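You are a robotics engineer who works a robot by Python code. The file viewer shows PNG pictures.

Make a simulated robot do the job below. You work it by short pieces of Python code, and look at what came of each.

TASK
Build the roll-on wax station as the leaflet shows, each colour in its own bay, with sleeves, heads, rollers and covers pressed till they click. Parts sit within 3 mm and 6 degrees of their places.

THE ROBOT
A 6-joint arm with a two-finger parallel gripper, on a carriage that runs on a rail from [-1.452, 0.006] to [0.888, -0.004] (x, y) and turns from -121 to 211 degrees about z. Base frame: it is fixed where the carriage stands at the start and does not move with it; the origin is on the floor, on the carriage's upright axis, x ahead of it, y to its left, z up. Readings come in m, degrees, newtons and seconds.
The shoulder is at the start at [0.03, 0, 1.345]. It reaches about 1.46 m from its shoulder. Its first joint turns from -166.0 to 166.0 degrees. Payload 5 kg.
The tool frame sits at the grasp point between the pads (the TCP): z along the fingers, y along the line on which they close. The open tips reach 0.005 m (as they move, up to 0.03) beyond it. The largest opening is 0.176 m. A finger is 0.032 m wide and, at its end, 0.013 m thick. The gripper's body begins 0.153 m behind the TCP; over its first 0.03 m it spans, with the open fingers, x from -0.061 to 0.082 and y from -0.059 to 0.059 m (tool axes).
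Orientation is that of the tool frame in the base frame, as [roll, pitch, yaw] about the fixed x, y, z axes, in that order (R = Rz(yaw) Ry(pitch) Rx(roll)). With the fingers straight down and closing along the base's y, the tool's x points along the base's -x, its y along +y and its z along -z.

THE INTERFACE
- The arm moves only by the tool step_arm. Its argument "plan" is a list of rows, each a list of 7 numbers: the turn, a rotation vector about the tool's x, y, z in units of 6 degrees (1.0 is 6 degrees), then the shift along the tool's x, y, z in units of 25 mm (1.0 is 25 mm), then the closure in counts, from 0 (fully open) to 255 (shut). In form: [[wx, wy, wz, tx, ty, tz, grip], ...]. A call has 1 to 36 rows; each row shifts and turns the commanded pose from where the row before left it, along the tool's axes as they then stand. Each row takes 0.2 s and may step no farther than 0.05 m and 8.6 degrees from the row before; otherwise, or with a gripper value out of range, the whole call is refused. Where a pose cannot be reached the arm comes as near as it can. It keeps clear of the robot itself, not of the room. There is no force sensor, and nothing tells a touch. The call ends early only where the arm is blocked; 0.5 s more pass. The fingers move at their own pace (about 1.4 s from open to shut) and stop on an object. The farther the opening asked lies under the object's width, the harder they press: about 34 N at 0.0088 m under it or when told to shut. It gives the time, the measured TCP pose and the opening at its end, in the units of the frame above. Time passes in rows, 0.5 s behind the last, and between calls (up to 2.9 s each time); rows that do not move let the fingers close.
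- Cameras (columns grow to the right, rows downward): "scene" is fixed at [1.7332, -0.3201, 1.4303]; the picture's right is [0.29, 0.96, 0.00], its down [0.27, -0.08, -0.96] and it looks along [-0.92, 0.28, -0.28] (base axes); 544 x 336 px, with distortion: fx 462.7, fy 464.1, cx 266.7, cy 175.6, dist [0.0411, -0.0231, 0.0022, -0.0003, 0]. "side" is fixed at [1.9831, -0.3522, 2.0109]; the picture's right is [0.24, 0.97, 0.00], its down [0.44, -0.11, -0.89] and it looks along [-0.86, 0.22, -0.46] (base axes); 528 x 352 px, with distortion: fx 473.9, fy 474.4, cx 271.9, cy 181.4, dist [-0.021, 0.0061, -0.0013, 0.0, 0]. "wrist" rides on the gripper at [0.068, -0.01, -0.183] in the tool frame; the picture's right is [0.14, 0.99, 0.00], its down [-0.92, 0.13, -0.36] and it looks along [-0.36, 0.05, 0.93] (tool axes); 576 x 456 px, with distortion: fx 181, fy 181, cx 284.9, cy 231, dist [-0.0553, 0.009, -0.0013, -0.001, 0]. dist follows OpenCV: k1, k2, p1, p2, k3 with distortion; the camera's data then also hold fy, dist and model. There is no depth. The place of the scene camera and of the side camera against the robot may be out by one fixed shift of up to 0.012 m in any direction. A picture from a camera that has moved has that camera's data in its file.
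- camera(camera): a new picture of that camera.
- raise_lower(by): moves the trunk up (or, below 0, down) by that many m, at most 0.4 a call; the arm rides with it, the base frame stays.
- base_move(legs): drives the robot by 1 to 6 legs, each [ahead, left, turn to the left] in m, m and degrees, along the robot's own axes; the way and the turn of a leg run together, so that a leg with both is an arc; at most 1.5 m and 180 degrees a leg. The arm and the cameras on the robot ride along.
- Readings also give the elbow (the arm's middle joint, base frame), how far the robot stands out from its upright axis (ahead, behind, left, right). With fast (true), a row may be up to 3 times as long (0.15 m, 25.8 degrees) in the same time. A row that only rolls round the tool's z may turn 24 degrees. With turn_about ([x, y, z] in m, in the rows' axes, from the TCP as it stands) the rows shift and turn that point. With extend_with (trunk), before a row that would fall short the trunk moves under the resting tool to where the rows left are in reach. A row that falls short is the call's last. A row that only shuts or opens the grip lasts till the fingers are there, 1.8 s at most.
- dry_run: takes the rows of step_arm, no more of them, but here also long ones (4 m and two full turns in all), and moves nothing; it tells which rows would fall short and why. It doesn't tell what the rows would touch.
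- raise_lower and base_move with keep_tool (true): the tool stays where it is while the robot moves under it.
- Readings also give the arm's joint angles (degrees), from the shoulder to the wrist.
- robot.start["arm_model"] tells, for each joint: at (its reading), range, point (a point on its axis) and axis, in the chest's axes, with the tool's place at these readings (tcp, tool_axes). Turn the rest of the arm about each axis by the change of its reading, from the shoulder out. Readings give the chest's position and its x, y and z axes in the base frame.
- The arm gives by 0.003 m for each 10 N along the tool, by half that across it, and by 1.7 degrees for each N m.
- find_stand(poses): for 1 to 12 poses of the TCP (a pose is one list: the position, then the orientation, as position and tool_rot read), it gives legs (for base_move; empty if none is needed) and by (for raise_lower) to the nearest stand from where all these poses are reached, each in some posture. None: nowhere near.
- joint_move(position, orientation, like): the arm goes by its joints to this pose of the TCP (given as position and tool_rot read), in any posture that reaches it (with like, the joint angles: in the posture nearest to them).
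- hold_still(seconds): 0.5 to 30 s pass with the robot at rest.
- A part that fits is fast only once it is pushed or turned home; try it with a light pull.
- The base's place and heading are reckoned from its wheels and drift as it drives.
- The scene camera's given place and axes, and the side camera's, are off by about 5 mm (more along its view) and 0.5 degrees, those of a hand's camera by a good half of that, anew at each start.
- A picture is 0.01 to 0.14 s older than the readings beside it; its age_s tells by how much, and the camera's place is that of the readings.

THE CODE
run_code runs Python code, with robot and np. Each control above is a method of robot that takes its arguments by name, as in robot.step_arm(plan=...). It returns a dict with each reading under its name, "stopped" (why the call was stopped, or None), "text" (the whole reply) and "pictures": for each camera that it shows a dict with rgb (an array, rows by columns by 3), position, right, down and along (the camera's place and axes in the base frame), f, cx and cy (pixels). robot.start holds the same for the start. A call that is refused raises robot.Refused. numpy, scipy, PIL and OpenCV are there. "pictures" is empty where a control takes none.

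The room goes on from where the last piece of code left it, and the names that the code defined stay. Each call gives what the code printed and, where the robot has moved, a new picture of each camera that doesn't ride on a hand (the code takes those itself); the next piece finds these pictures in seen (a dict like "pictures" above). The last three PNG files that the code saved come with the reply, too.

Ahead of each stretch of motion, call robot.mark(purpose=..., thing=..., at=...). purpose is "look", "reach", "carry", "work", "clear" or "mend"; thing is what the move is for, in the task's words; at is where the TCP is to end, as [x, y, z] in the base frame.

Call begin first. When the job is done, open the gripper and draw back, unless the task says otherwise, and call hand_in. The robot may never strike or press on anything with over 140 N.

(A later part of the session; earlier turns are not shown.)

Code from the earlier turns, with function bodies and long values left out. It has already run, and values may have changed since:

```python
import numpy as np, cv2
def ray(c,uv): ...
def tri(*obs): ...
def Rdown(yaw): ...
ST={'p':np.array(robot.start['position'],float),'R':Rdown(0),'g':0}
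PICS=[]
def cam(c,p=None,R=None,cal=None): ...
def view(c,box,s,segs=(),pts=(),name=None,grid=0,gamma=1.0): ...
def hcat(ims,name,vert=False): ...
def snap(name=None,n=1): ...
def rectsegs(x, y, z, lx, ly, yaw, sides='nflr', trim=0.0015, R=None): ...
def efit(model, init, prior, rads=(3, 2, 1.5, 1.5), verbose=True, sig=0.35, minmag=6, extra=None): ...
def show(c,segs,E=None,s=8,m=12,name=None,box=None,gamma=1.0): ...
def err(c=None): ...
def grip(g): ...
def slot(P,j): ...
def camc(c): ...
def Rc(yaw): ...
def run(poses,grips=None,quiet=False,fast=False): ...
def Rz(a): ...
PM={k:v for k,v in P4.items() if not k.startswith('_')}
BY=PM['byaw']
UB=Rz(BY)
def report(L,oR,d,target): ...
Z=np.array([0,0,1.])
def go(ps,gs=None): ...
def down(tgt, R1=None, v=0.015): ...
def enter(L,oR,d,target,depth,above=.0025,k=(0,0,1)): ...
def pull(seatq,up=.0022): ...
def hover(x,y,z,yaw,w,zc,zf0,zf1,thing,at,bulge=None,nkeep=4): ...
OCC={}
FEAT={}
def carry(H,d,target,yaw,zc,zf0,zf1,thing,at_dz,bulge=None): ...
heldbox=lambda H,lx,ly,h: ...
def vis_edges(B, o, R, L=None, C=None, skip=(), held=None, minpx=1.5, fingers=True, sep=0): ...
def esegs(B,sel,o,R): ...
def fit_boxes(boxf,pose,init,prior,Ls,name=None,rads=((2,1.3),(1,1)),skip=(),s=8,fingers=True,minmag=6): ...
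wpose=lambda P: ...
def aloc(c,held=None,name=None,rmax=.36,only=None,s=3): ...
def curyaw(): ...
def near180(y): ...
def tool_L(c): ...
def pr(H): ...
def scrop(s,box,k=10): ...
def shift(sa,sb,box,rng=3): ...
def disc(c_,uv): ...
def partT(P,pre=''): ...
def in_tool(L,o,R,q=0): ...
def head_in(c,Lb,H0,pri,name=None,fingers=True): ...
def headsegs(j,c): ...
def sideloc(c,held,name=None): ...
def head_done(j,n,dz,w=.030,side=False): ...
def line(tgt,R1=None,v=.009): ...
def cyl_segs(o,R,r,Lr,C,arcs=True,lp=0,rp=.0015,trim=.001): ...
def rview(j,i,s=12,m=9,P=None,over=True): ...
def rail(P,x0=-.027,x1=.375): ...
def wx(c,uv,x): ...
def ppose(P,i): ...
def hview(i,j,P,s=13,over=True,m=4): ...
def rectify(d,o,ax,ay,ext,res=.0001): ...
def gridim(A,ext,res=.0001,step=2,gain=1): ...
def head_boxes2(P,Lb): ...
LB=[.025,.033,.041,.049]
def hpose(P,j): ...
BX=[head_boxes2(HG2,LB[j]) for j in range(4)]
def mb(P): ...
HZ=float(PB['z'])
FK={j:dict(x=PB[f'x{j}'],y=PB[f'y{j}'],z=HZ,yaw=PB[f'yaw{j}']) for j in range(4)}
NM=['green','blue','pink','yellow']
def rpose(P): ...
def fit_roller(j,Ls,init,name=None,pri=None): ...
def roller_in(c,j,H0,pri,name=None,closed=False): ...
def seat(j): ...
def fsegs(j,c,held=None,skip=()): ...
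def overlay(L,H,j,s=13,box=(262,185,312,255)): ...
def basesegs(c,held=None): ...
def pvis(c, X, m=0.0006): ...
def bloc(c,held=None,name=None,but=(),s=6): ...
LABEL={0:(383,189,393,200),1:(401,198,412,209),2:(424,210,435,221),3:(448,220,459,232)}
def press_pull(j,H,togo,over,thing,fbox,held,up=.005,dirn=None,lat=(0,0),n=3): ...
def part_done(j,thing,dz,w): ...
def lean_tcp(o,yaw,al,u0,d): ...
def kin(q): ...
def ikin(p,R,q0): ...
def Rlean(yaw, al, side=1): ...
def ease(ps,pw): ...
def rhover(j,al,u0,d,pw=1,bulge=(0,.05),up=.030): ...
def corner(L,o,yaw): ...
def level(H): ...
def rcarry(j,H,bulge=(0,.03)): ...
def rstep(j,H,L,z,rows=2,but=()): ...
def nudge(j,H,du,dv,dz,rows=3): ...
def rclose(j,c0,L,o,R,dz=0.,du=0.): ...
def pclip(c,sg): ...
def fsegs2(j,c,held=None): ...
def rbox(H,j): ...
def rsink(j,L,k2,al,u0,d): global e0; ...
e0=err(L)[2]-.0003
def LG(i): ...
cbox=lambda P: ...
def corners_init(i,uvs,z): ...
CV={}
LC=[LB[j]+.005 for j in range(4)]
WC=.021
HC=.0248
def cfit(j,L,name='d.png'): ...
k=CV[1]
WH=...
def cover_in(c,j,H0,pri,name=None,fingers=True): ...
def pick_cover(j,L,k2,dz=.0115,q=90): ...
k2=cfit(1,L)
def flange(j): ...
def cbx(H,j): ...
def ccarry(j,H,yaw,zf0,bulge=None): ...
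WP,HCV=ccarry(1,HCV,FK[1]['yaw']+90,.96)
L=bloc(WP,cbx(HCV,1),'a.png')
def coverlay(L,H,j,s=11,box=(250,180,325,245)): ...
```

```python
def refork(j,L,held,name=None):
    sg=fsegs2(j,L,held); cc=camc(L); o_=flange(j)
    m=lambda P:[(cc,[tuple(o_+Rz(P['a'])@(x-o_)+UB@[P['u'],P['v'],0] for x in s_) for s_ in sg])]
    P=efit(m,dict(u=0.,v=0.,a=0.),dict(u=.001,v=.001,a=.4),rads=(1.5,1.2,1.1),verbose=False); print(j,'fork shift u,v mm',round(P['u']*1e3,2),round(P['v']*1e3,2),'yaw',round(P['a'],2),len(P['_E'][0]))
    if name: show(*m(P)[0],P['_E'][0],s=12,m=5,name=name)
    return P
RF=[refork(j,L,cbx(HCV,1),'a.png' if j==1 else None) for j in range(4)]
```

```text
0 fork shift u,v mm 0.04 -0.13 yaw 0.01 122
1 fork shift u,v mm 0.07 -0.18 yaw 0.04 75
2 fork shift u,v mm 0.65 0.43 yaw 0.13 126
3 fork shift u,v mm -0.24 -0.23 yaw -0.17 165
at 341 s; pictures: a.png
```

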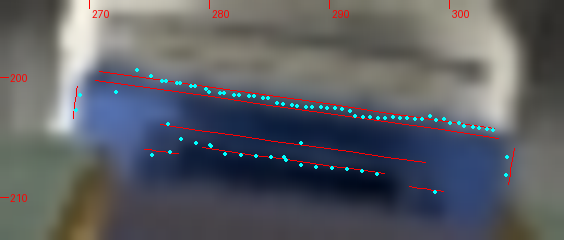

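```python
def setfk(j,P):
    d=UB@[P['u'],P['v'],0]; FK[j]['x']+=d[0]; FK[j]['y']+=d[1]; FK[j]['yaw']+=P['a']
for j in range(4): setfk(j,RF[j])
def ccheck(j,H,what):
    c=snap(NM[j]+' cover '+what); L=bloc(c,cbx(H,j),but=(j,)); report(L,partT(H),HC,flange(j)); print('resist',(err(L)[2]-e0)*1e3); coverlay(L,H,j)
    pr(cover_in(c,j,H,dict(x=.0007,z=.0005,ay=.5))); return c,L
e0=err(L)[2]
enter(L,partT(HCV),HC,flange(1),-.0145,above=.022)
c,L=ccheck(1,HCV,'entered')
```

```text
part - target (u,v,z) mm [-0.41  2.44  3.25] tilt/yaw deg [-0.13  0.02  0.3 ]
t 342.1 cmd [0.6537 0.4549 1.0551] err mm [-0.8  2.6 -0.7] rot err [-0.32  0.18  0.78] g 255 w 0.0382 stop None
pic 149 blue cover entered p [0.6525 0.4586 1.0545] -cmd mm [-1.2  3.7 -0.6] rot [-0.39  0.04  0.69] w 0.0382
n 216 med px 0.15 x=-0.0004(0.0004) y=0.0003(0.0003) z=0.0012(0.0008) a=0.1026(0.1079) b=0.0355(0.1109) c=0.0263(0.0514)
  located: true-cmd mm [-1.56  4.03  0.51]
n 616 med px 0.27 x=0.0006(0.0002) y=-0.0004(0.0001) z=-0.0003(0.0002) a=0.1668(0.0540) b=0.0536(0.0935) c=-0.0230(0.0349)
  located: true-cmd mm [-0.98  3.58  0.2 ]
  part - target (u,v,z) mm [ 0.47 -0.45 15.67] tilt/yaw deg [0.06 0.13 0.25]
resist 1.1697193248105808
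n 108 med px 0.17 x=0.0003(0.0002) z=0.0110(0.0004) ay=0.4301(0.3710) ly=0.0209(0.0002)
  in tool {'x': 0.26, 'y': 0.04, 'z': 10.96, 'ax': 0.0, 'ay': 0.43, 'az': 0.0}
at 342 s; pictures: scene, side, c.png
```

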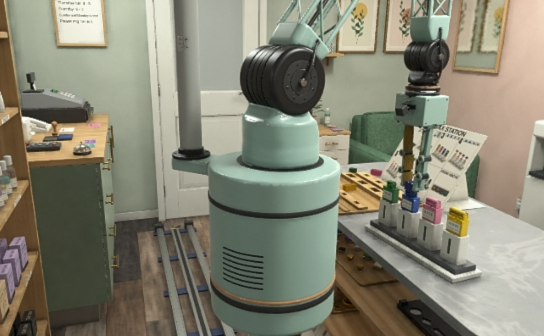

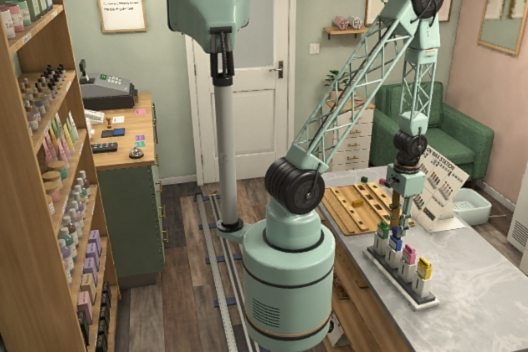

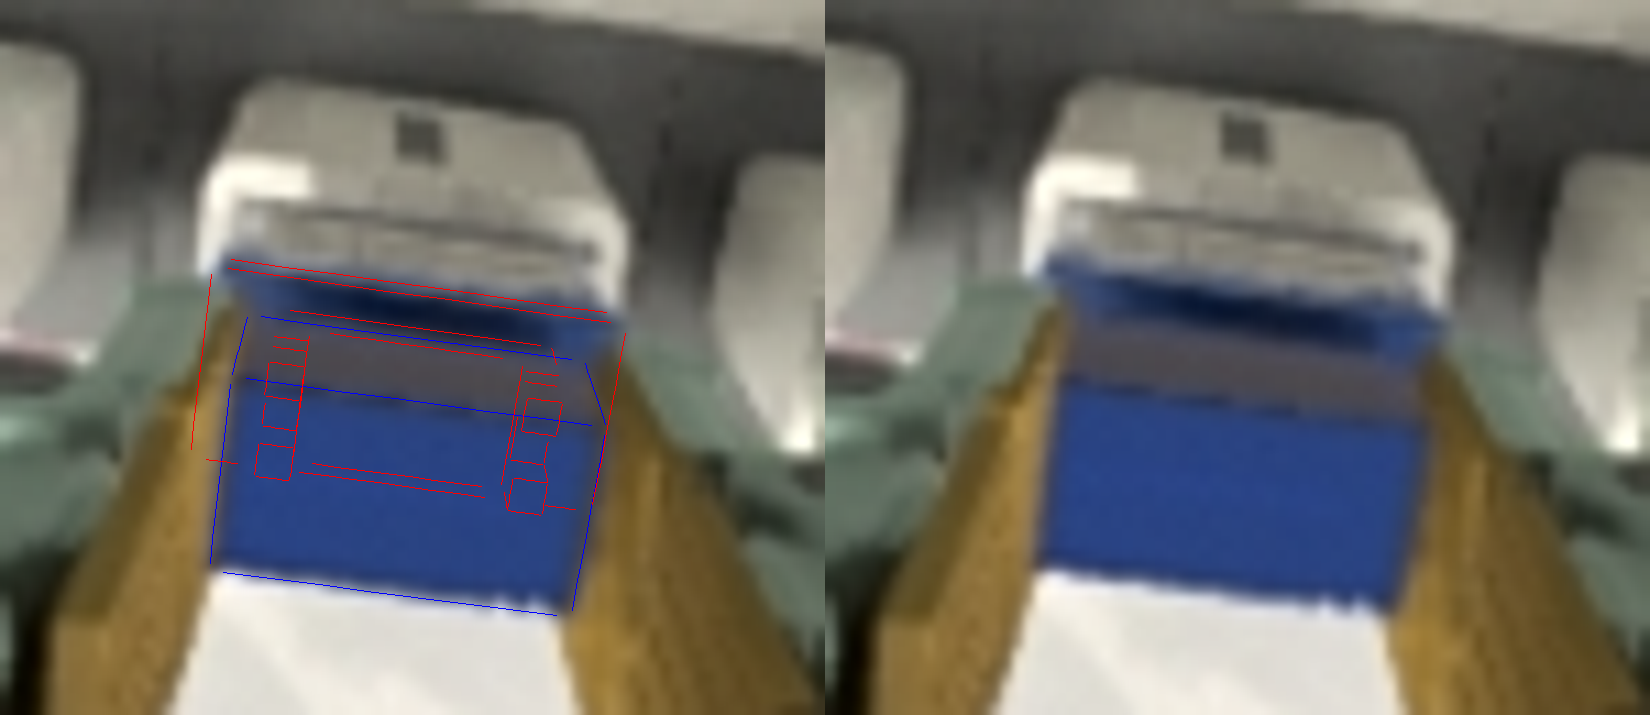

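```python
def cpress(j,H,togo,over,fbox,lat=(0,0),up=.005):
    thing=NM[j]+' cover'; held=cbx(H,j); robot.mark(purpose='work',thing=thing,at=list(map(float,ST['p']-Z*togo)))
    q=ST['p'].copy()+UB@np.array([*lat,0]); Q=ST['R'].copy(); seatq=q-Z*togo; T=togo+over; n=int(np.ceil(T/.0045))
    run([(q-Z*T*min(i/n,1),Q) for i in range(1,n+2)])
    c=snap(thing+' pressed'); L=bloc(c,held,but=(j,)); report(L,partT(H),HC,flange(j)); print('resist',(err(L)[2]-e0)*1e3); pr(cover_in(c,j,H,dict(x=.0007,z=.001,ay=.5)))
    s0=robot.camera(camera='scene')['pictures']['scene']
    pull(seatq,up)
    c1=snap(thing+' pulled'); L1=bloc(c1,held,but=(j,)); report(L1,partT(H),HC,flange(j)); print('resist',(err(L1)[2]-e0)*1e3)
    s1=robot.camera(camera='scene')['pictures']['scene']; b=LABEL[j]; box=(b[0]-14,b[1]-32,b[0]+32,b[1]+22)
    hcat([scrop(s0,box,14),scrop(s1,box,14)],'a.png'); hcat([view(c,(250,180,325,250),10),view(c1,(250,180,325,250),10)],'b.png')
    print('label',shift(s0,s1,LABEL[j]),'finger',shift(s0,s1,fbox)); return c,c1,L,L1,seatq
c,c1,Lp,L,seatq=cpress(1,HCV,.0152,.0095,(412,172,428,188),lat=(-.0003,.0003))
```

```text
t 343.6 cmd [0.6533 0.4552 1.0304] err mm [-0.6  3.5  9.5] rot err [ 0.21 -0.07  0.68] g 255 w 0.0382 stop None
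pic 150 blue cover pressed p [0.6532 0.4583 1.0381] -cmd mm [-0.2  3.2  7.7] rot [-0.02 -0.14  0.6 ] w 0.0382
n 228 med px 0.17 x=-0.0012(0.0004) y=0.0004(0.0003) z=0.0018(0.0008) a=0.1203(0.1076) b=0.0583(0.1122) c=0.0334(0.0486)
  located: true-cmd mm [-1.32  3.54  9.51]
n 636 med px 0.29 x=0.0005(0.0002) y=-0.0003(0.0001) z=-0.0005(0.0002) a=0.1467(0.0529) b=0.1048(0.0900) c=-0.0372(0.0351)
  located: true-cmd mm [-0.86  3.23  9.  ]
  part - target (u,v,z) mm [ 0.34 -0.3  -0.23] tilt/yaw deg [ 0.41 -0.02  0.15]
resist 9.967362581002392
n 107 med px 0.14 x=0.0001(0.0003) z=0.0109(0.0007) ay=-0.2264(0.3596) ly=0.0206(0.0002)
  in tool {'x': 0.07, 'y': 0.04, 'z': 10.87, 'ax': 0.0, 'ay': -0.23, 'az': 0.0}
t 344.7 cmd [0.6533 0.4552 1.0449] err mm [-2.1  2.3 -0.8] rot err [0.2  0.03 0.68] g 255 w 0.0382 stop None
pic 151 blue cover pulled p [0.6521 0.4572 1.0432] -cmd mm [-1.2  2.  -1.7] rot [ 0.   -0.11  0.61] w 0.0382
n 223 med px 0.17 x=-0.0006(0.0004) y=0.0013(0.0003) z=0.0018(0.0009) a=0.1644(0.1081) b=0.0518(0.1131) c=-0.0132(0.0500)
  located: true-cmd mm [-1.81  3.32  0.04]
n 619 med px 0.27 x=0.0003(0.0002) y=-0.0003(0.0001) z=-0.0003(0.0002) a=0.1435(0.0533) b=0.0642(0.0910) c=-0.0388(0.0349)
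  located: true-cmd mm [-1.53  3.   -0.24]
  part - target (u,v,z) mm [-0.34 -0.41  5.02] tilt/yaw deg [ 0.48 -0.03  0.11]
resist 0.7254273523467081
label [ 0.3683 -1.4413  0.9913] finger [-0.0418 -1.6757  0.9932]
at 345 s; pictures: scene, side, a.png, b.png
```

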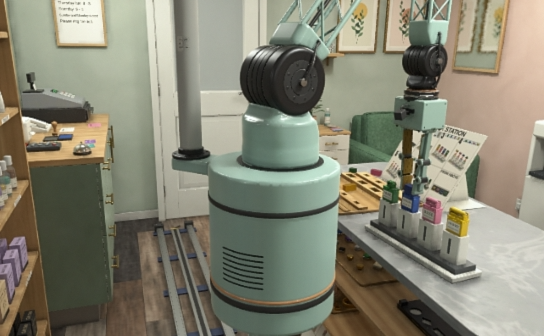

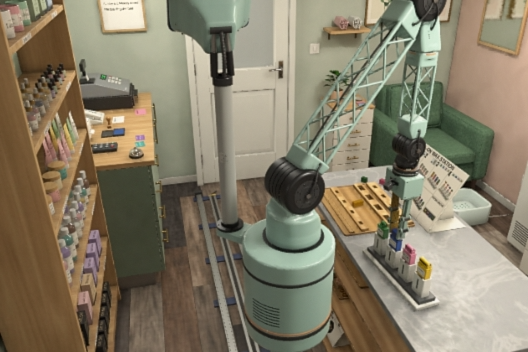

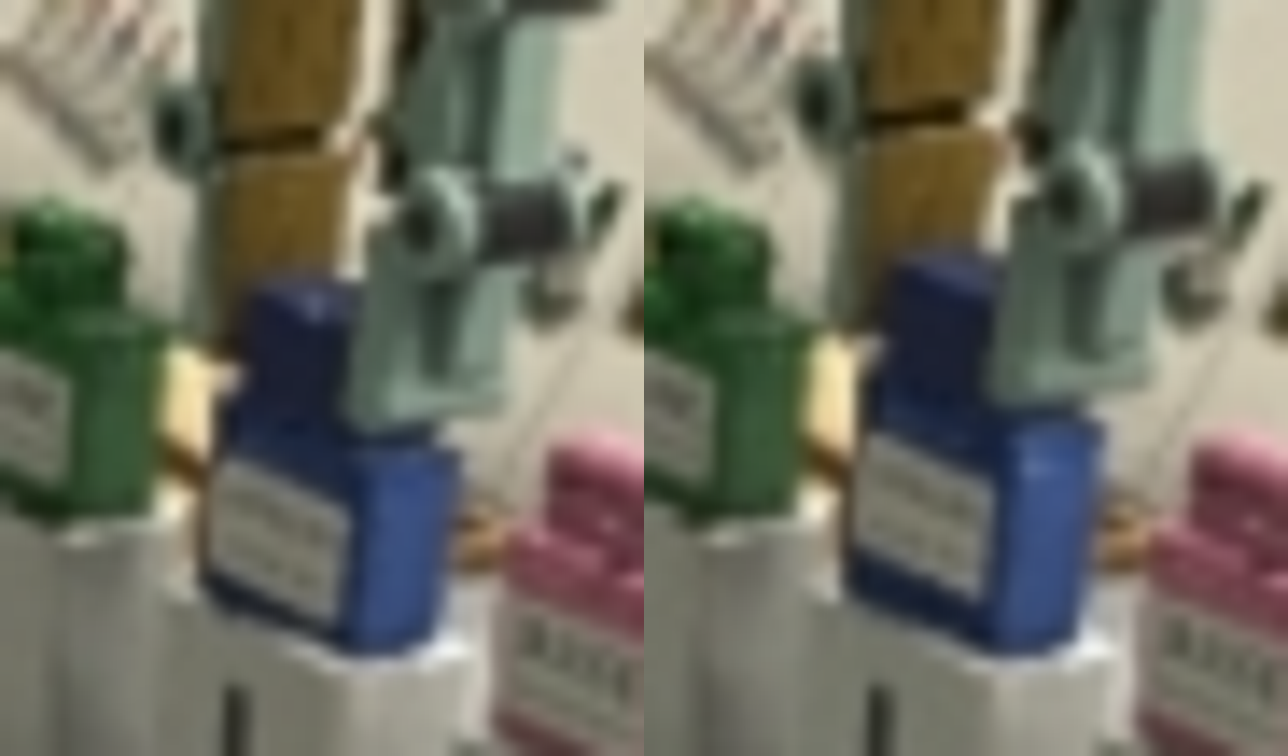

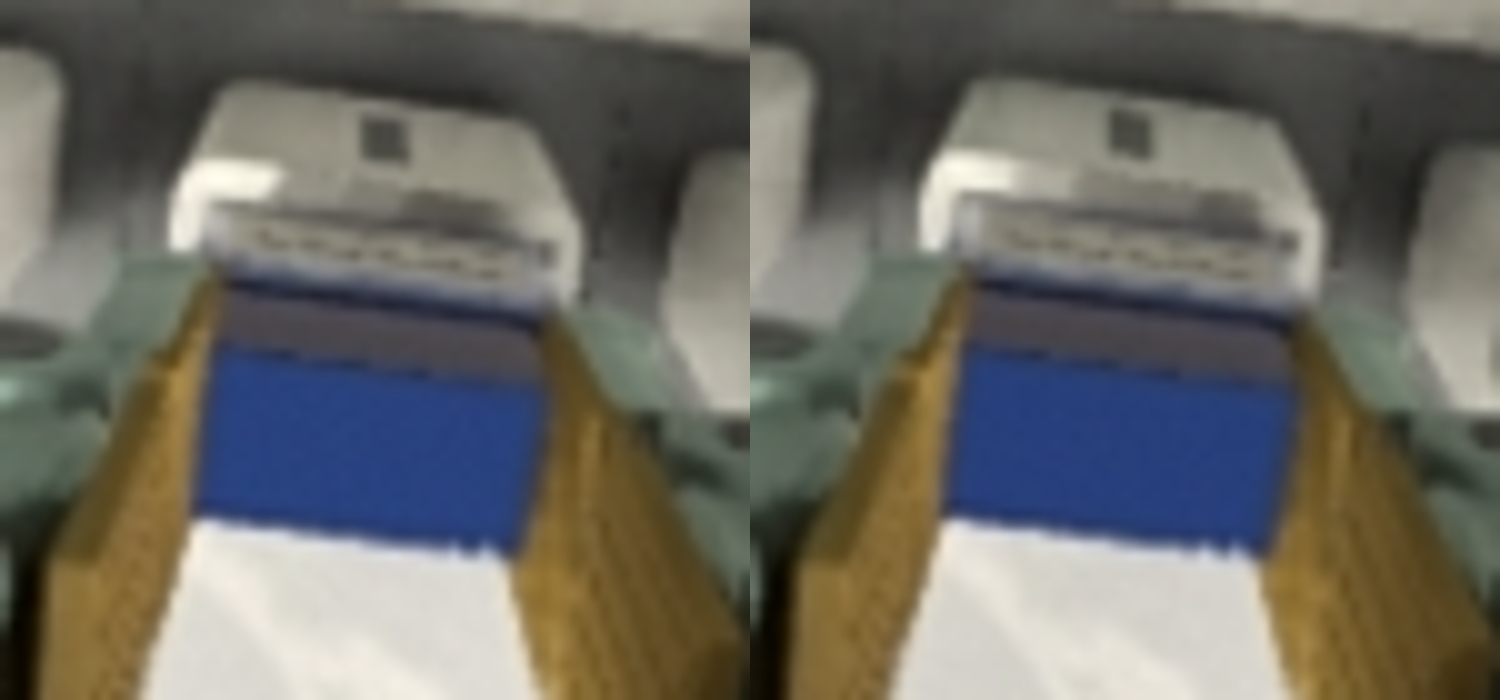

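```python
def cover_done(j,dz,w):
    c=part_done(j,NM[j]+' cover',dz,w); OCC[f'cv{j}']=(flange(j)+Z*HC,UB,LC[j],WC,HC); L=bloc(c)
    P=fit_boxes(cbox,wpose,dict(FK[j],z=HZ+HC,lx=LC[j],ly=WC,h=HC),dict(x=.001,y=.001,z=.001,yaw=.7),[L],'c.png',s=10,skip=(f'cv{j}',f'hd{j}',f'ct{j}',f'rl{j}'),rads=((1.5,1.2),(1,1)))
    print('  cover - slot (u,v,z)',UB.T@(wpose(P)[0]-slot(PM,j))*1e3,P['yaw']-BY); return L
L=cover_done(1,.0047,LC[1]+.014)
for n in('hh1','hh2','ch2'): a=np.array([s_[:2] for s_ in FEAT[n]]).reshape(-1,3); print(n,a.min(0),a.max(0))
def foot(j,yaw,w,ztip):
    o=np.array([CV[j]['x'],CV[j]['y'],ztip]); R=Rdown(yaw); sg=[]
    for s in(-1,1):
        p=o+R[:,1]*s*(w/2+.0065); sg+=rectsegs(*p,.032,.013,yaw,trim=0)
        p=o+R[:,1]*s*(w/2+.02)+Z*.047; sg+=[(*s_,'blue') for s_ in rectsegs(*p,.038,.022,yaw,trim=0)]
    return sg
hcat([show(cam(LG(i)),foot(3,10.8,.068,.8745),s=6,m=10) for i in(88,92,128)],'a.png')
hcat([view(PICS[21],(310,70,440,200),6),view(PICS[64],(230,20,360,150),6)],'b.png');
```

```text
t 345.5 cmd [0.6533 0.4552 1.0402] err mm [-1.9  2.7 -0.4] rot err [ 0.11 -0.08  0.68] g 180.0 w 0.0514 stop None
pic 152 rel blue cover p [0.6521 0.4572 1.0405] -cmd mm [-1.2  2.   0.2] rot [-0.19 -0.16  0.66] w 0.0514
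n 223 med px 0.16 x=-0.0005(0.0004) y=0.0010(0.0003) z=0.0015(0.0008) a=0.1574(0.1080) b=0.0491(0.1117) c=-0.0236(0.0492)
  located: true-cmd mm [-1.69  2.99  1.72]
n 598 med px 0.26 x=0.0006(0.0002) y=-0.0003(0.0001) z=-0.0008(0.0002) a=0.1886(0.0535) b=0.1310(0.0954) c=-0.0632(0.0356)
  located: true-cmd mm [-1.07  2.64  0.9 ]
n 97 med px 0.2 x=0.6528(0.0002) y=0.4589(0.0003) z=1.0280(0.0007) yaw=6.3639(0.4414)
  cover - slot (u,v,z) [  1.2151   0.5183 144.3543] 0.19924926101664386
hh1 [0.01   0.4626 0.8673] [0.0388 0.4774 0.8673]
hh2 [0.1101 0.4621 0.8673] [0.1389 0.4769 0.8673]
ch2 [0.0985 0.5865 0.8738] [0.1515 0.6135 0.8738]
at 346 s; pictures: scene, side, c.png, b.png
```

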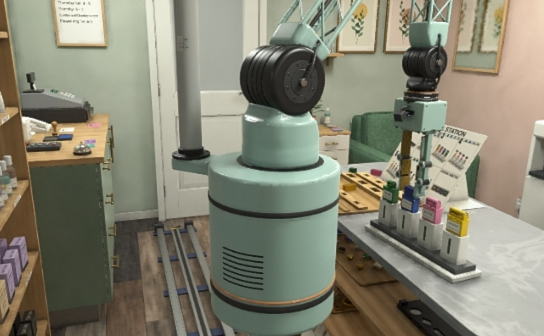

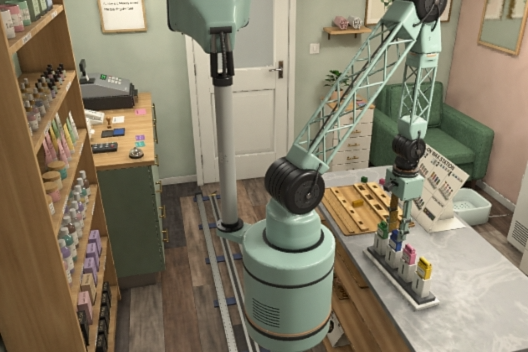

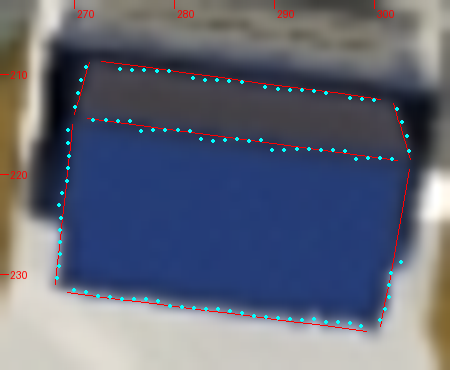

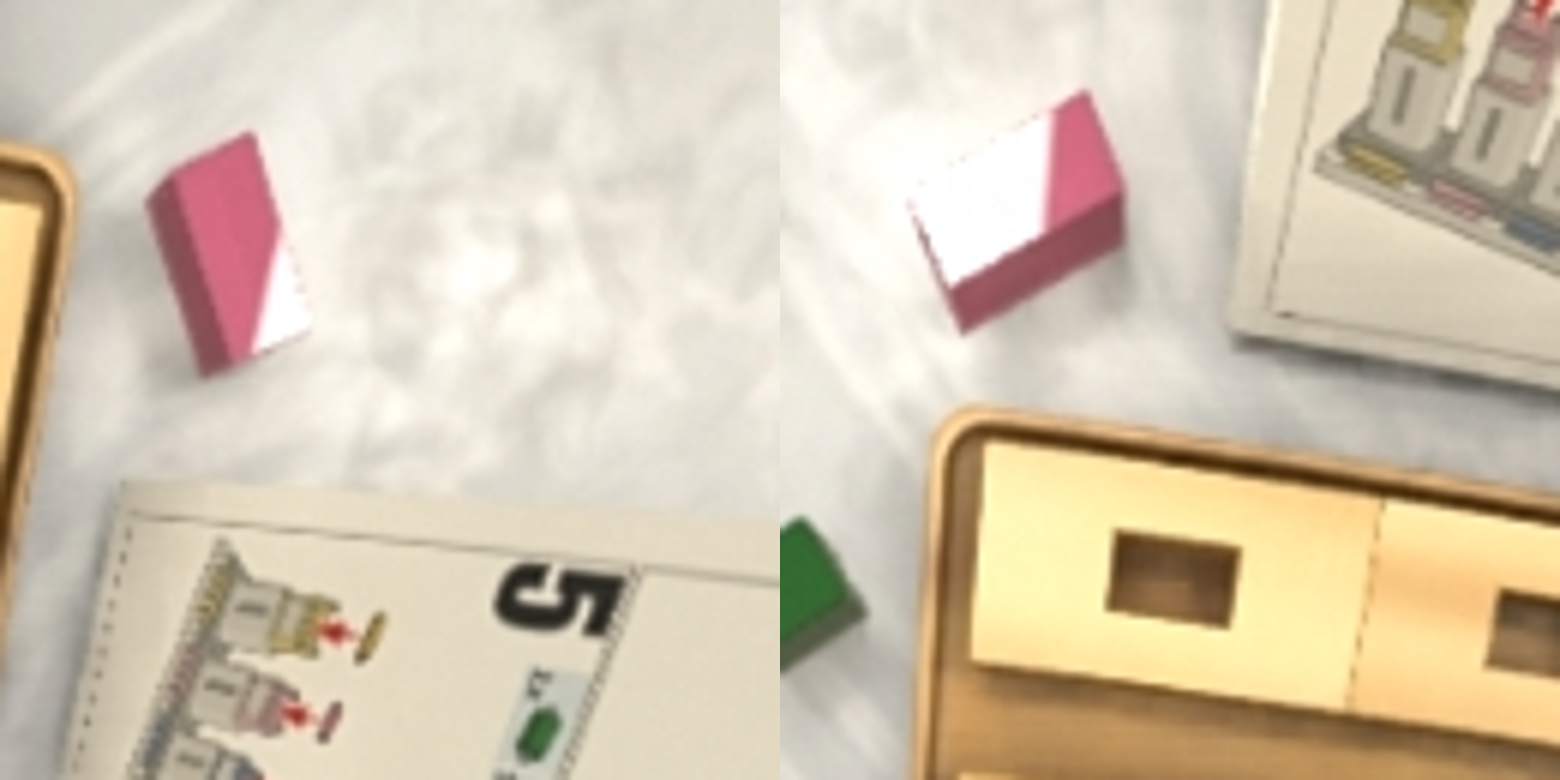

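```python
print('leaflet corner',tri((cam(LG(21)),(330,150)),(cam(LG(64)),(305,75))))
for i,uv in((21,(435,156)),(64,(311.5,21))):
    cc=cam(LG(i)); d=ray(cc,uv)[0]; n_=np.array([0,.27,-.155]); t_=(np.array([0,.735,.85])-cc['position'])@n_/(d@n_); print(cc['position']+d*t_)
k=CV[3]
WH=hover(k['x'],k['y'],k['z']+.048,k['yaw']+90,LC[3]+.011,1.082,1.072,.98,'yellow cover',[k['x'],k['y'],k['z']+.0165],nkeep=4,bulge=(0,.02))
L=aloc(WH,rmax=.42); k2=cfit(3,L); CV[3]=k2
show(cam(L),foot(3,k2['yaw']+90,.065,.8738),s=8,m=14,name='a.png');
```

```text
leaflet corner (array([0.0329, 0.7355, 0.8558]), [array([-0.2,  0.2]), array([-0.2, -0.3])])
[0.0319 0.8135 0.9867]
[0.0303 0.7692 0.9097]
t 350.7 cmd [0.1606 0.5255 0.93  ] err mm [-2.3 -4.3 -0.5] rot err [ 0.02 -0.08  0.79] g 161.0 w 0.0649 stop None
24 [-5.9, 55.7, 0.0, 100.3, -0.4, 24.0, 129.7]
pic 153 hover yellow cover p [0.1586 0.5226 0.929 ] -cmd mm [-2.1 -3.  -0.9] rot [-0.14 -0.12  0.61] w 0.0649
n 448 med px 0.08 x=-0.0011(0.0001) y=0.0003(0.0001) z=-0.0007(0.0002) a=-0.0440(0.0623) b=-0.0052(0.0498) c=0.0426(0.0282)
  located: true-cmd mm [-3.2  -2.67 -1.61]
n 115 med px 0.15 x=0.1599(0.0001) y=0.5251(0.0002) yaw=-79.0539(0.3876) lx=0.0539(0.0002) ly=0.0206(0.0002)
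at 351 s; pictures: scene, side, d.png, a.png
```

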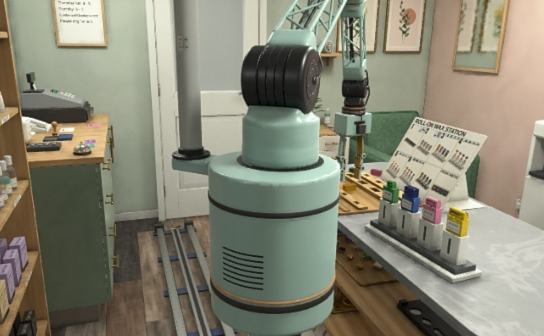

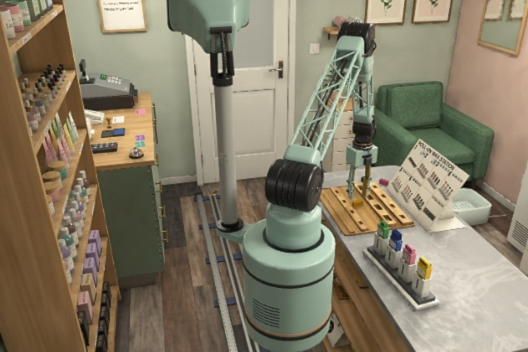

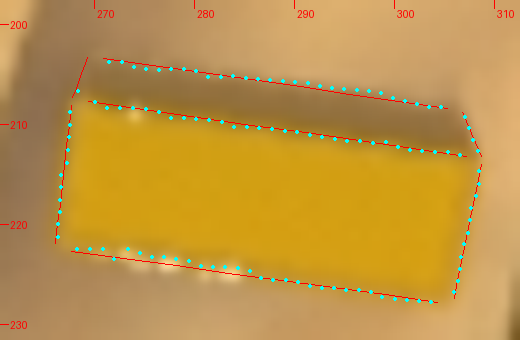

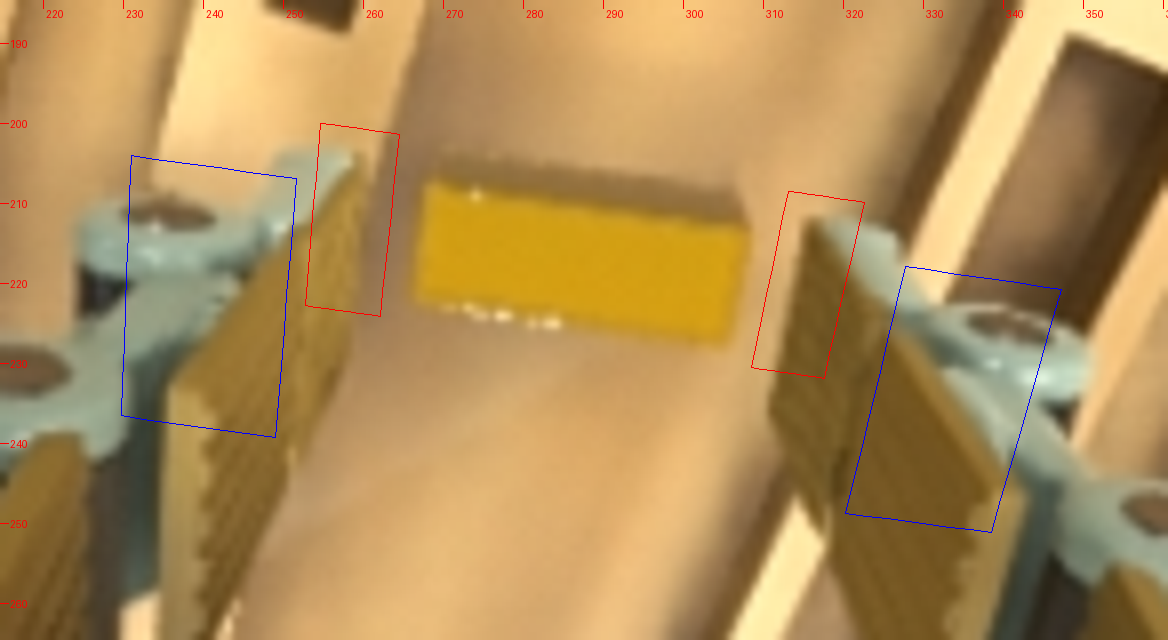

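```python
HCV=pick_cover(3,L,k2,dz=.017)
```

```text
t 352.2 cmd [0.1631 0.5278 0.8994] err mm [-0.9 -2.2 -0.9] rot err [ 0.02 -0.08  0.65] g 161.0 w 0.0649 stop None
pic 154 around yellow cover p [0.1608 0.5262 0.8973] -cmd mm [-2.3 -1.6 -2.1] rot [-0.08 -0.09  0.51] w 0.0649
n 473 med px 0.08 x=-0.0003(0.0001) y=-0.0000(0.0001) z=0.0004(0.0001) a=-0.0473(0.0550) b=-0.0268(0.0495) c=-0.0144(0.0262)
  located: true-cmd mm [-2.59 -1.6  -1.71]
  in tool {'x': 0.84, 'y': -0.92, 'z': 16.9, 'ax': -0.05, 'ay': 0.11, 'az': 0.4}
resist -0.09833345383924996
n 121 med px 0.19 x=0.0010(0.0001) y=-0.0010(0.0001) z=0.0169(0.0003) az=0.5895(0.3044) ly=0.0206(0.0002)
  in tool {'x': 1.05, 'y': -0.98, 'z': 16.93, 'ax': -0.05, 'ay': 0.11, 'az': 0.59}
t 353.2 cmd [0.1631 0.5278 0.8994] err mm [-1.  -2.6  0.1] rot err [ 0.12 -0.06  0.65] g 255 w 0.0546 stop None
pic 155 held yellow cover p [0.162  0.5256 0.8978] -cmd mm [-1.1 -2.2 -1.6] rot [-0.06  0.01  0.4 ] w 0.0546
0.0546
n 116 med px 0.22 x=0.0013(0.0001) y=0.0001(0.0001) z=0.0170(0.0003) ay=0.2506(0.2552) ly=0.0205(0.0002)
  in tool {'x': 1.34, 'y': 0.06, 'z': 16.98, 'ax': 0.0, 'ay': 0.25, 'az': 0.0}
at 353 s; pictures: scene, side, a.png, d.png, e.png
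```

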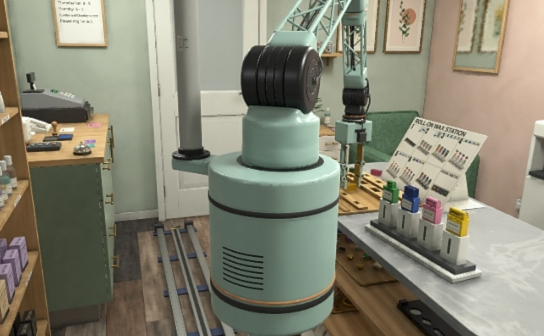

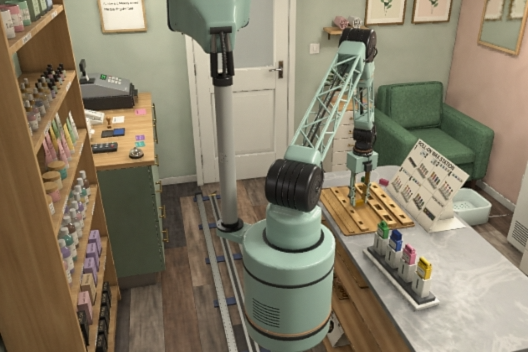

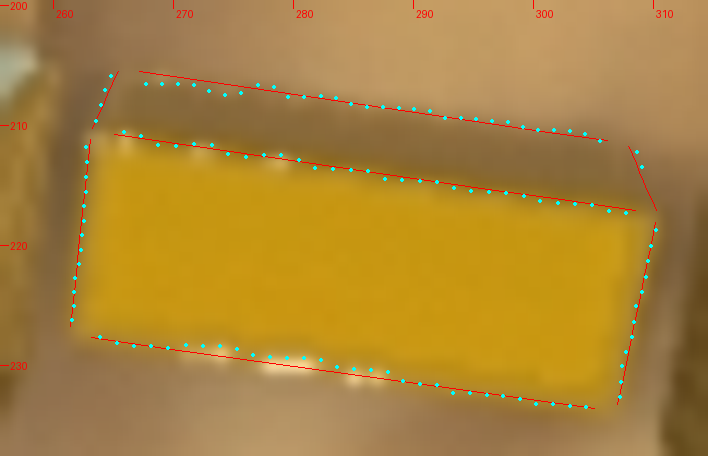

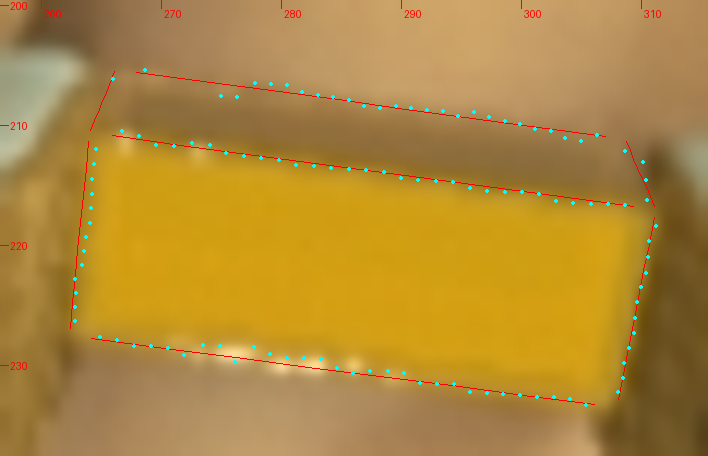

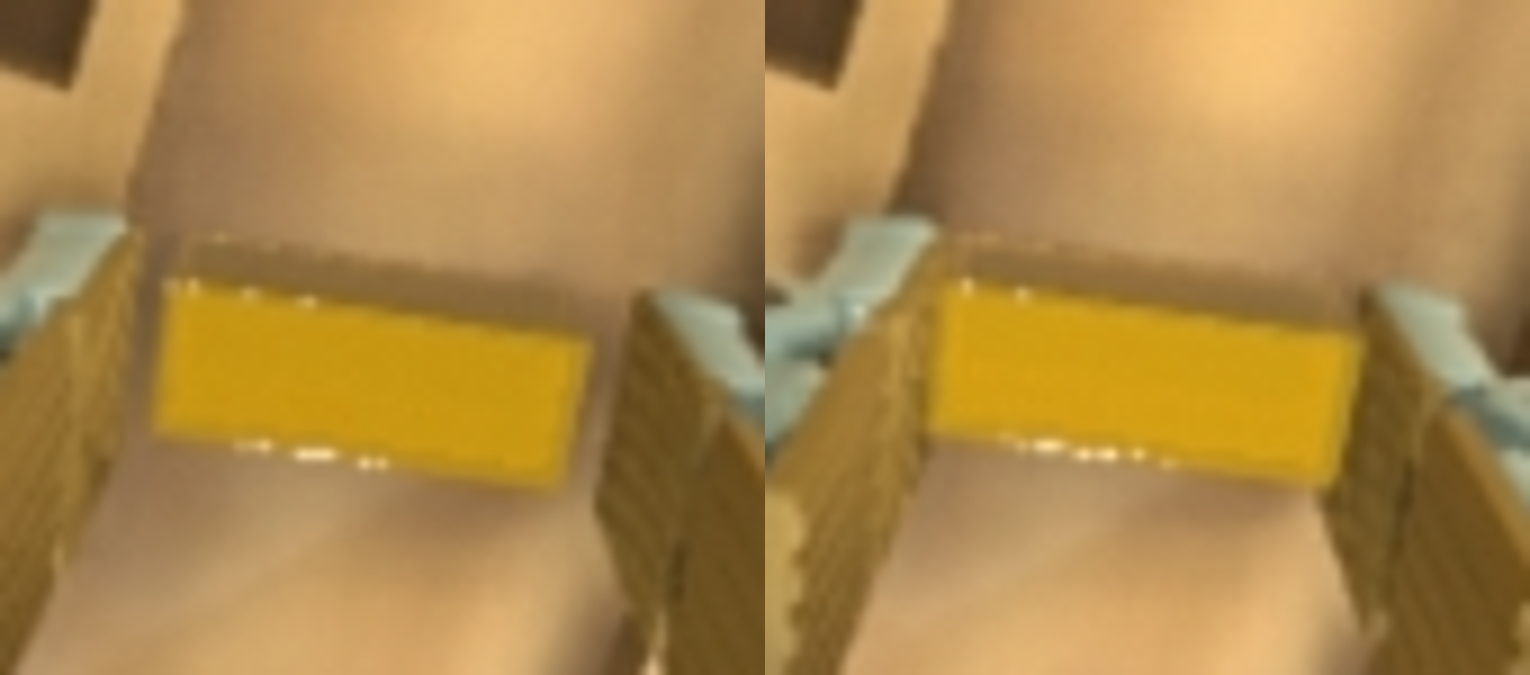

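```python
def ccarry(j,H,yaw,zf0,bulge=None):
    zc=1.044+H['z']+HC
    WP=carry(H,HC,flange(j)+Z*.0265,yaw,zc,zf0,zc-.004,NM[j]+' cover',.0265,bulge=bulge)
    H=cover_in(WP,j,H,dict(x=.0007,z=.0002,ay=.3),'b.png'); pr(H)
    L=bloc(WP,cbx(H,j),'a.png'); report(L,partT(H),HC,flange(j)); coverlay(L,H,j); return WP,H,L
WP,HCV,L=ccarry(3,HCV,FK[3]['yaw']+90,.93,bulge=(0,.03))
RF3=refork(3,L,cbx(HCV,3),'d.png'); refork(2,L,cbx(HCV,3));
```

```text
t 359.2 cmd [0.8276 0.4754 1.0717] err mm [-1.7  4.4  1.5] rot err [-0.17 -0.31  0.5 ] g 255 w 0.0546 stop None
28 [51.1, 32.1, 0.0, 143.5, -4.1, 4.5, -8.2]
pic 156 pre yellow cover p [0.8241 0.4798 1.0712] -cmd mm [-3.4  4.4 -0.5] rot [-0.35 -0.47  0.61] w 0.0546
n 119 med px 0.15 x=0.0012(0.0001) z=0.0170(0.0002) ay=0.4136(0.2449) ly=0.0206(0.0002)
  in tool {'x': 1.17, 'y': 0.06, 'z': 17.02, 'ax': 0.0, 'ay': 0.41, 'az': 0.0}
n 214 med px 0.14 x=0.0001(0.0004) y=0.0002(0.0004) z=0.0005(0.0009) a=0.0562(0.1074) b=0.0265(0.1108) c=-0.1726(0.0540)
  located: true-cmd mm [-3.3   4.62 -0.03]
n 582 med px 0.25 x=0.0007(0.0003) y=-0.0008(0.0002) z=0.0008(0.0003) a=0.1324(0.0573) b=0.1674(0.0779) c=-0.1067(0.0344)
  located: true-cmd mm [-2.63  3.81  0.73]
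  part - target (u,v,z) mm [-1.25  0.73 26.86] tilt/yaw deg [-0.5  -0.26 -0.34]
3 fork shift u,v mm -0.02 0.26 yaw 0.02 95
2 fork shift u,v mm -0.6 -0.22 yaw 0.0 126
at 359 s; pictures: scene, side, a.png, c.png, d.png
```

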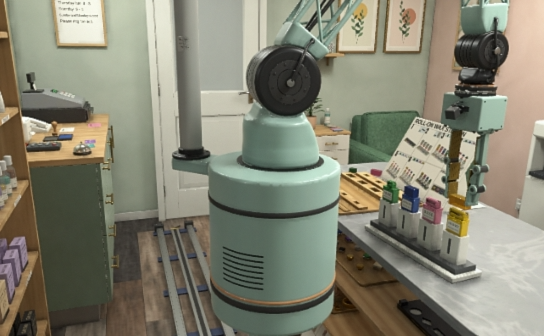

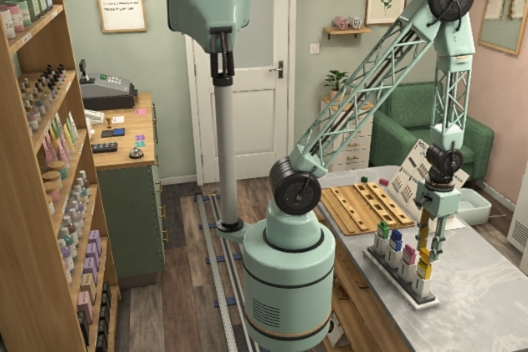

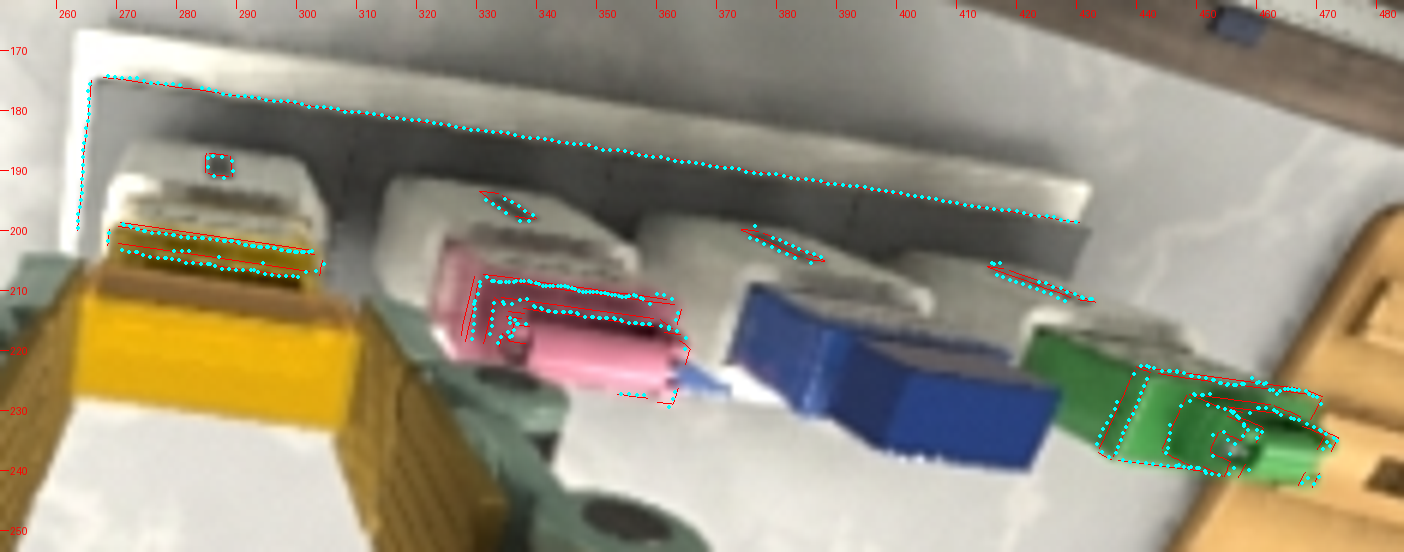

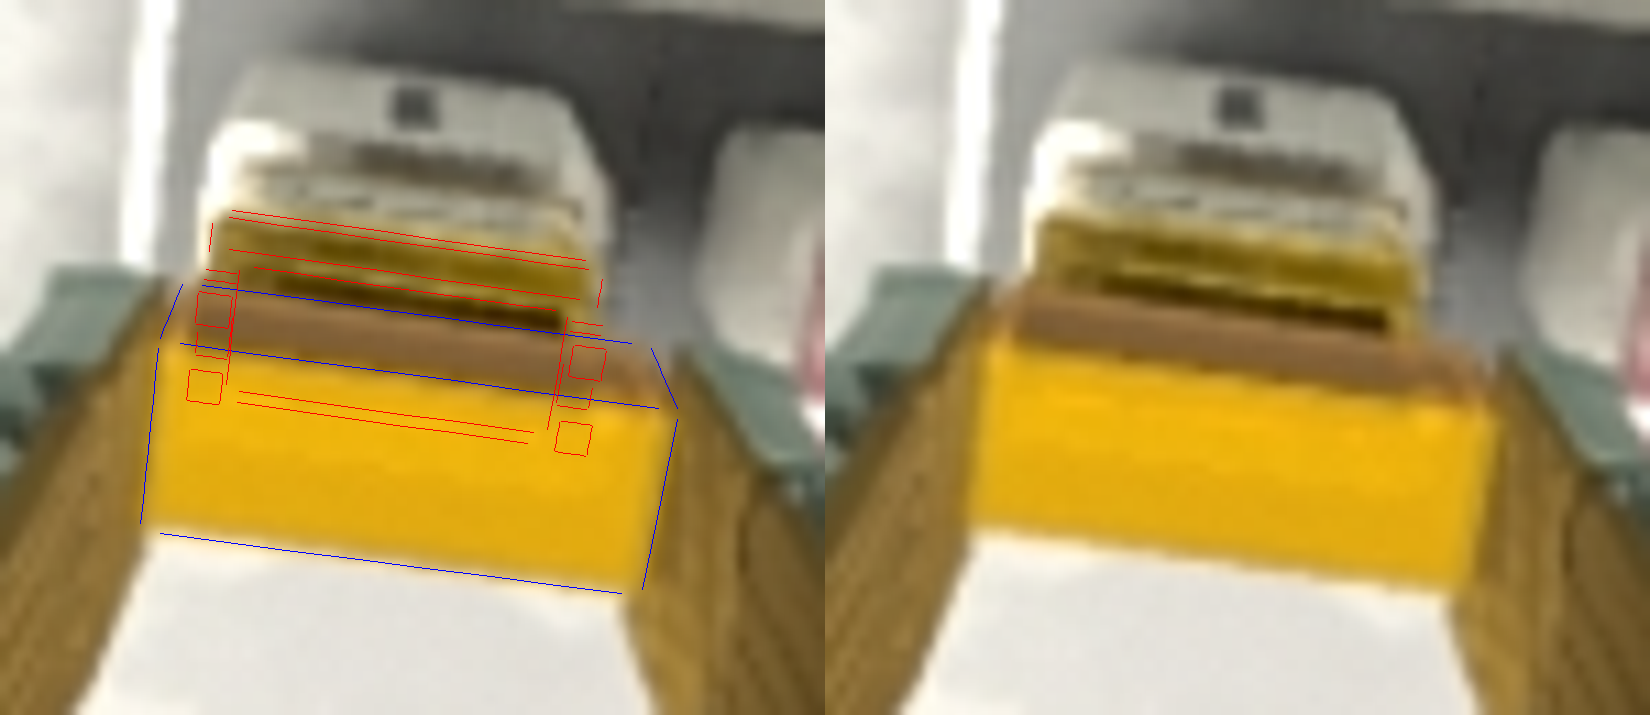

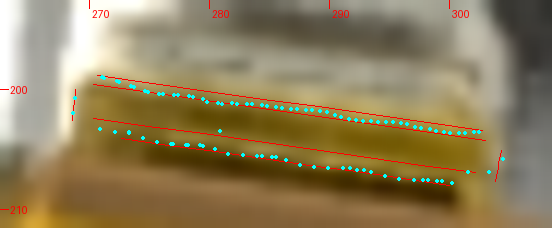

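```python
e0=err(L)[2]
enter(L,partT(HCV),HC,flange(3)+UB@[-.0001,.0001,0],-.0145,above=.0225,k=(0,0,0))
c,L=ccheck(3,HCV,'entered')
```

```text
part - target (u,v,z) mm [-1.15  0.63  4.36] tilt/yaw deg [-0.5  -0.26 -0.34]
t 360.5 cmd [0.8288 0.4749 1.0593] err mm [-1.3  4.6  0.7] rot err [-0.27 -0.32  0.5 ] g 255 w 0.0546 stop None
pic 157 yellow cover entered p [0.8278 0.4795 1.059 ] -cmd mm [-1.   4.6 -0.3] rot [-0.28 -0.41  0.52] w 0.0546
n 224 med px 0.16 x=-0.0017(0.0004) y=-0.0000(0.0003) z=0.0003(0.0009) a=0.0532(0.1080) b=0.1014(0.1112) c=-0.1018(0.0527)
  located: true-cmd mm [-2.74  4.56 -0.04]
n 468 med px 0.24 x=0.0001(0.0003) y=0.0001(0.0002) z=0.0001(0.0003) a=-0.0173(0.0603) b=0.0421(0.0829) c=-0.0020(0.0409)
  located: true-cmd mm [-2.61  4.62  0.07]
  part - target (u,v,z) mm [ 0.    0.85 13.85] tilt/yaw deg [-0.58 -0.25 -0.25]
resist -0.6505873311433152
n 119 med px 0.19 x=0.0011(0.0002) z=0.0172(0.0004) ay=1.1040(0.3937) ly=0.0208(0.0002)
  in tool {'x': 1.12, 'y': 0.06, 'z': 17.23, 'ax': 0.0, 'ay': 1.1, 'az': 0.0}
at 361 s; pictures: scene, side, c.png
```

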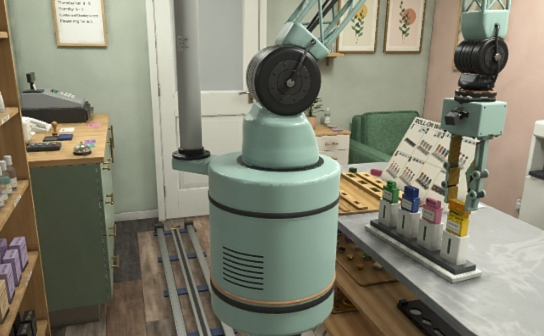

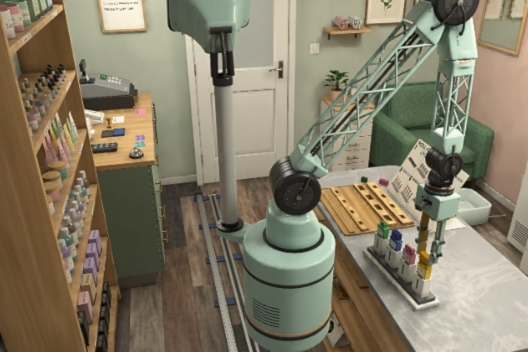

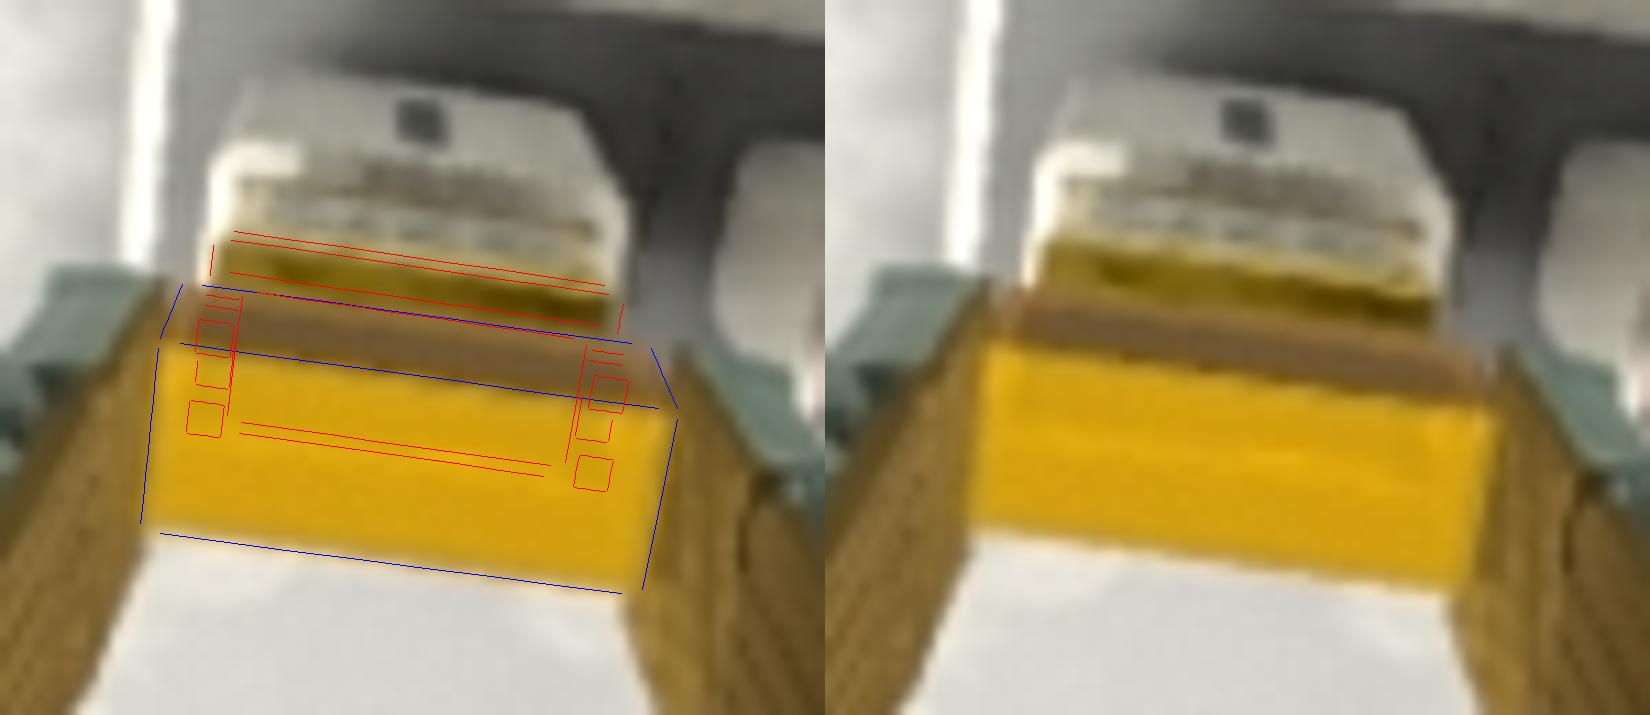

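```python
c,c1,Lp,L,seatq=cpress(3,HCV,.0141,.0095,(462,190,478,206),lat=(0,-.0006))
```

```text
t 362.0 cmd [0.8288 0.4743 1.0357] err mm [-1.9  2.7  8.1] rot err [ 0.21 -0.07  0.5 ] g 255 w 0.0546 stop None
pic 158 yellow cover pressed p [0.8264 0.4774 1.0443] -cmd mm [-2.5  3.1  8.6] rot [ 0.16 -0.19  0.49] w 0.0546
n 237 med px 0.16 x=-0.0002(0.0004) y=0.0007(0.0003) z=0.0007(0.0009) a=0.0970(0.1083) b=0.0407(0.1114) c=-0.1214(0.0500)
  located: true-cmd mm [-2.66  3.77  9.32]
n 481 med px 0.25 x=0.0002(0.0003) y=0.0000(0.0002) z=-0.0001(0.0003) a=0.0007(0.0582) b=0.0222(0.0860) c=-0.0061(0.0398)
  located: true-cmd mm [-2.5   3.78  9.24]
  part - target (u,v,z) mm [-0.04 -0.23 -0.59] tilt/yaw deg [-0.07 -0.16 -0.3 ]
resist 8.519136824092222
n 101 med px 0.13 x=0.0009(0.0002) z=0.0177(0.0007) ay=0.5085(0.4275) ly=0.0206(0.0002)
  in tool {'x': 0.86, 'y': 0.06, 'z': 17.68, 'ax': 0.0, 'ay': 0.51, 'az': 0.0}
t 363.1 cmd [0.8288 0.4743 1.0502] err mm [-1.7  3.7 -1. ] rot err [ 0.11 -0.08  0.4 ] g 255 w 0.0546 stop None
pic 159 yellow cover pulled p [0.8262 0.4772 1.0486] -cmd mm [-2.6  2.9 -1.6] rot [ 0.01 -0.34  0.46] w 0.0546
n 238 med px 0.17 x=-0.0003(0.0004) y=0.0011(0.0003) z=0.0006(0.0009) a=0.0919(0.1083) b=0.0351(0.1114) c=-0.0572(0.0510)
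  located: true-cmd mm [-2.93  3.96 -0.98]
n 471 med px 0.22 x=0.0002(0.0003) y=-0.0000(0.0002) z=-0.0003(0.0003) a=0.0247(0.0592) b=0.0341(0.0837) c=-0.0004(0.0404)
  located: true-cmd mm [-2.7   3.94 -1.29]
  part - target (u,v,z) mm [-0.14 -0.16  3.38] tilt/yaw deg [-0.22 -0.29 -0.27]
resist -2.0170633532468063
label [ 0.2696 -1.3872  0.992 ] finger [ 0.2999 -1.502   0.9975]
at 363 s; pictures: scene, side, a.png, b.png
```

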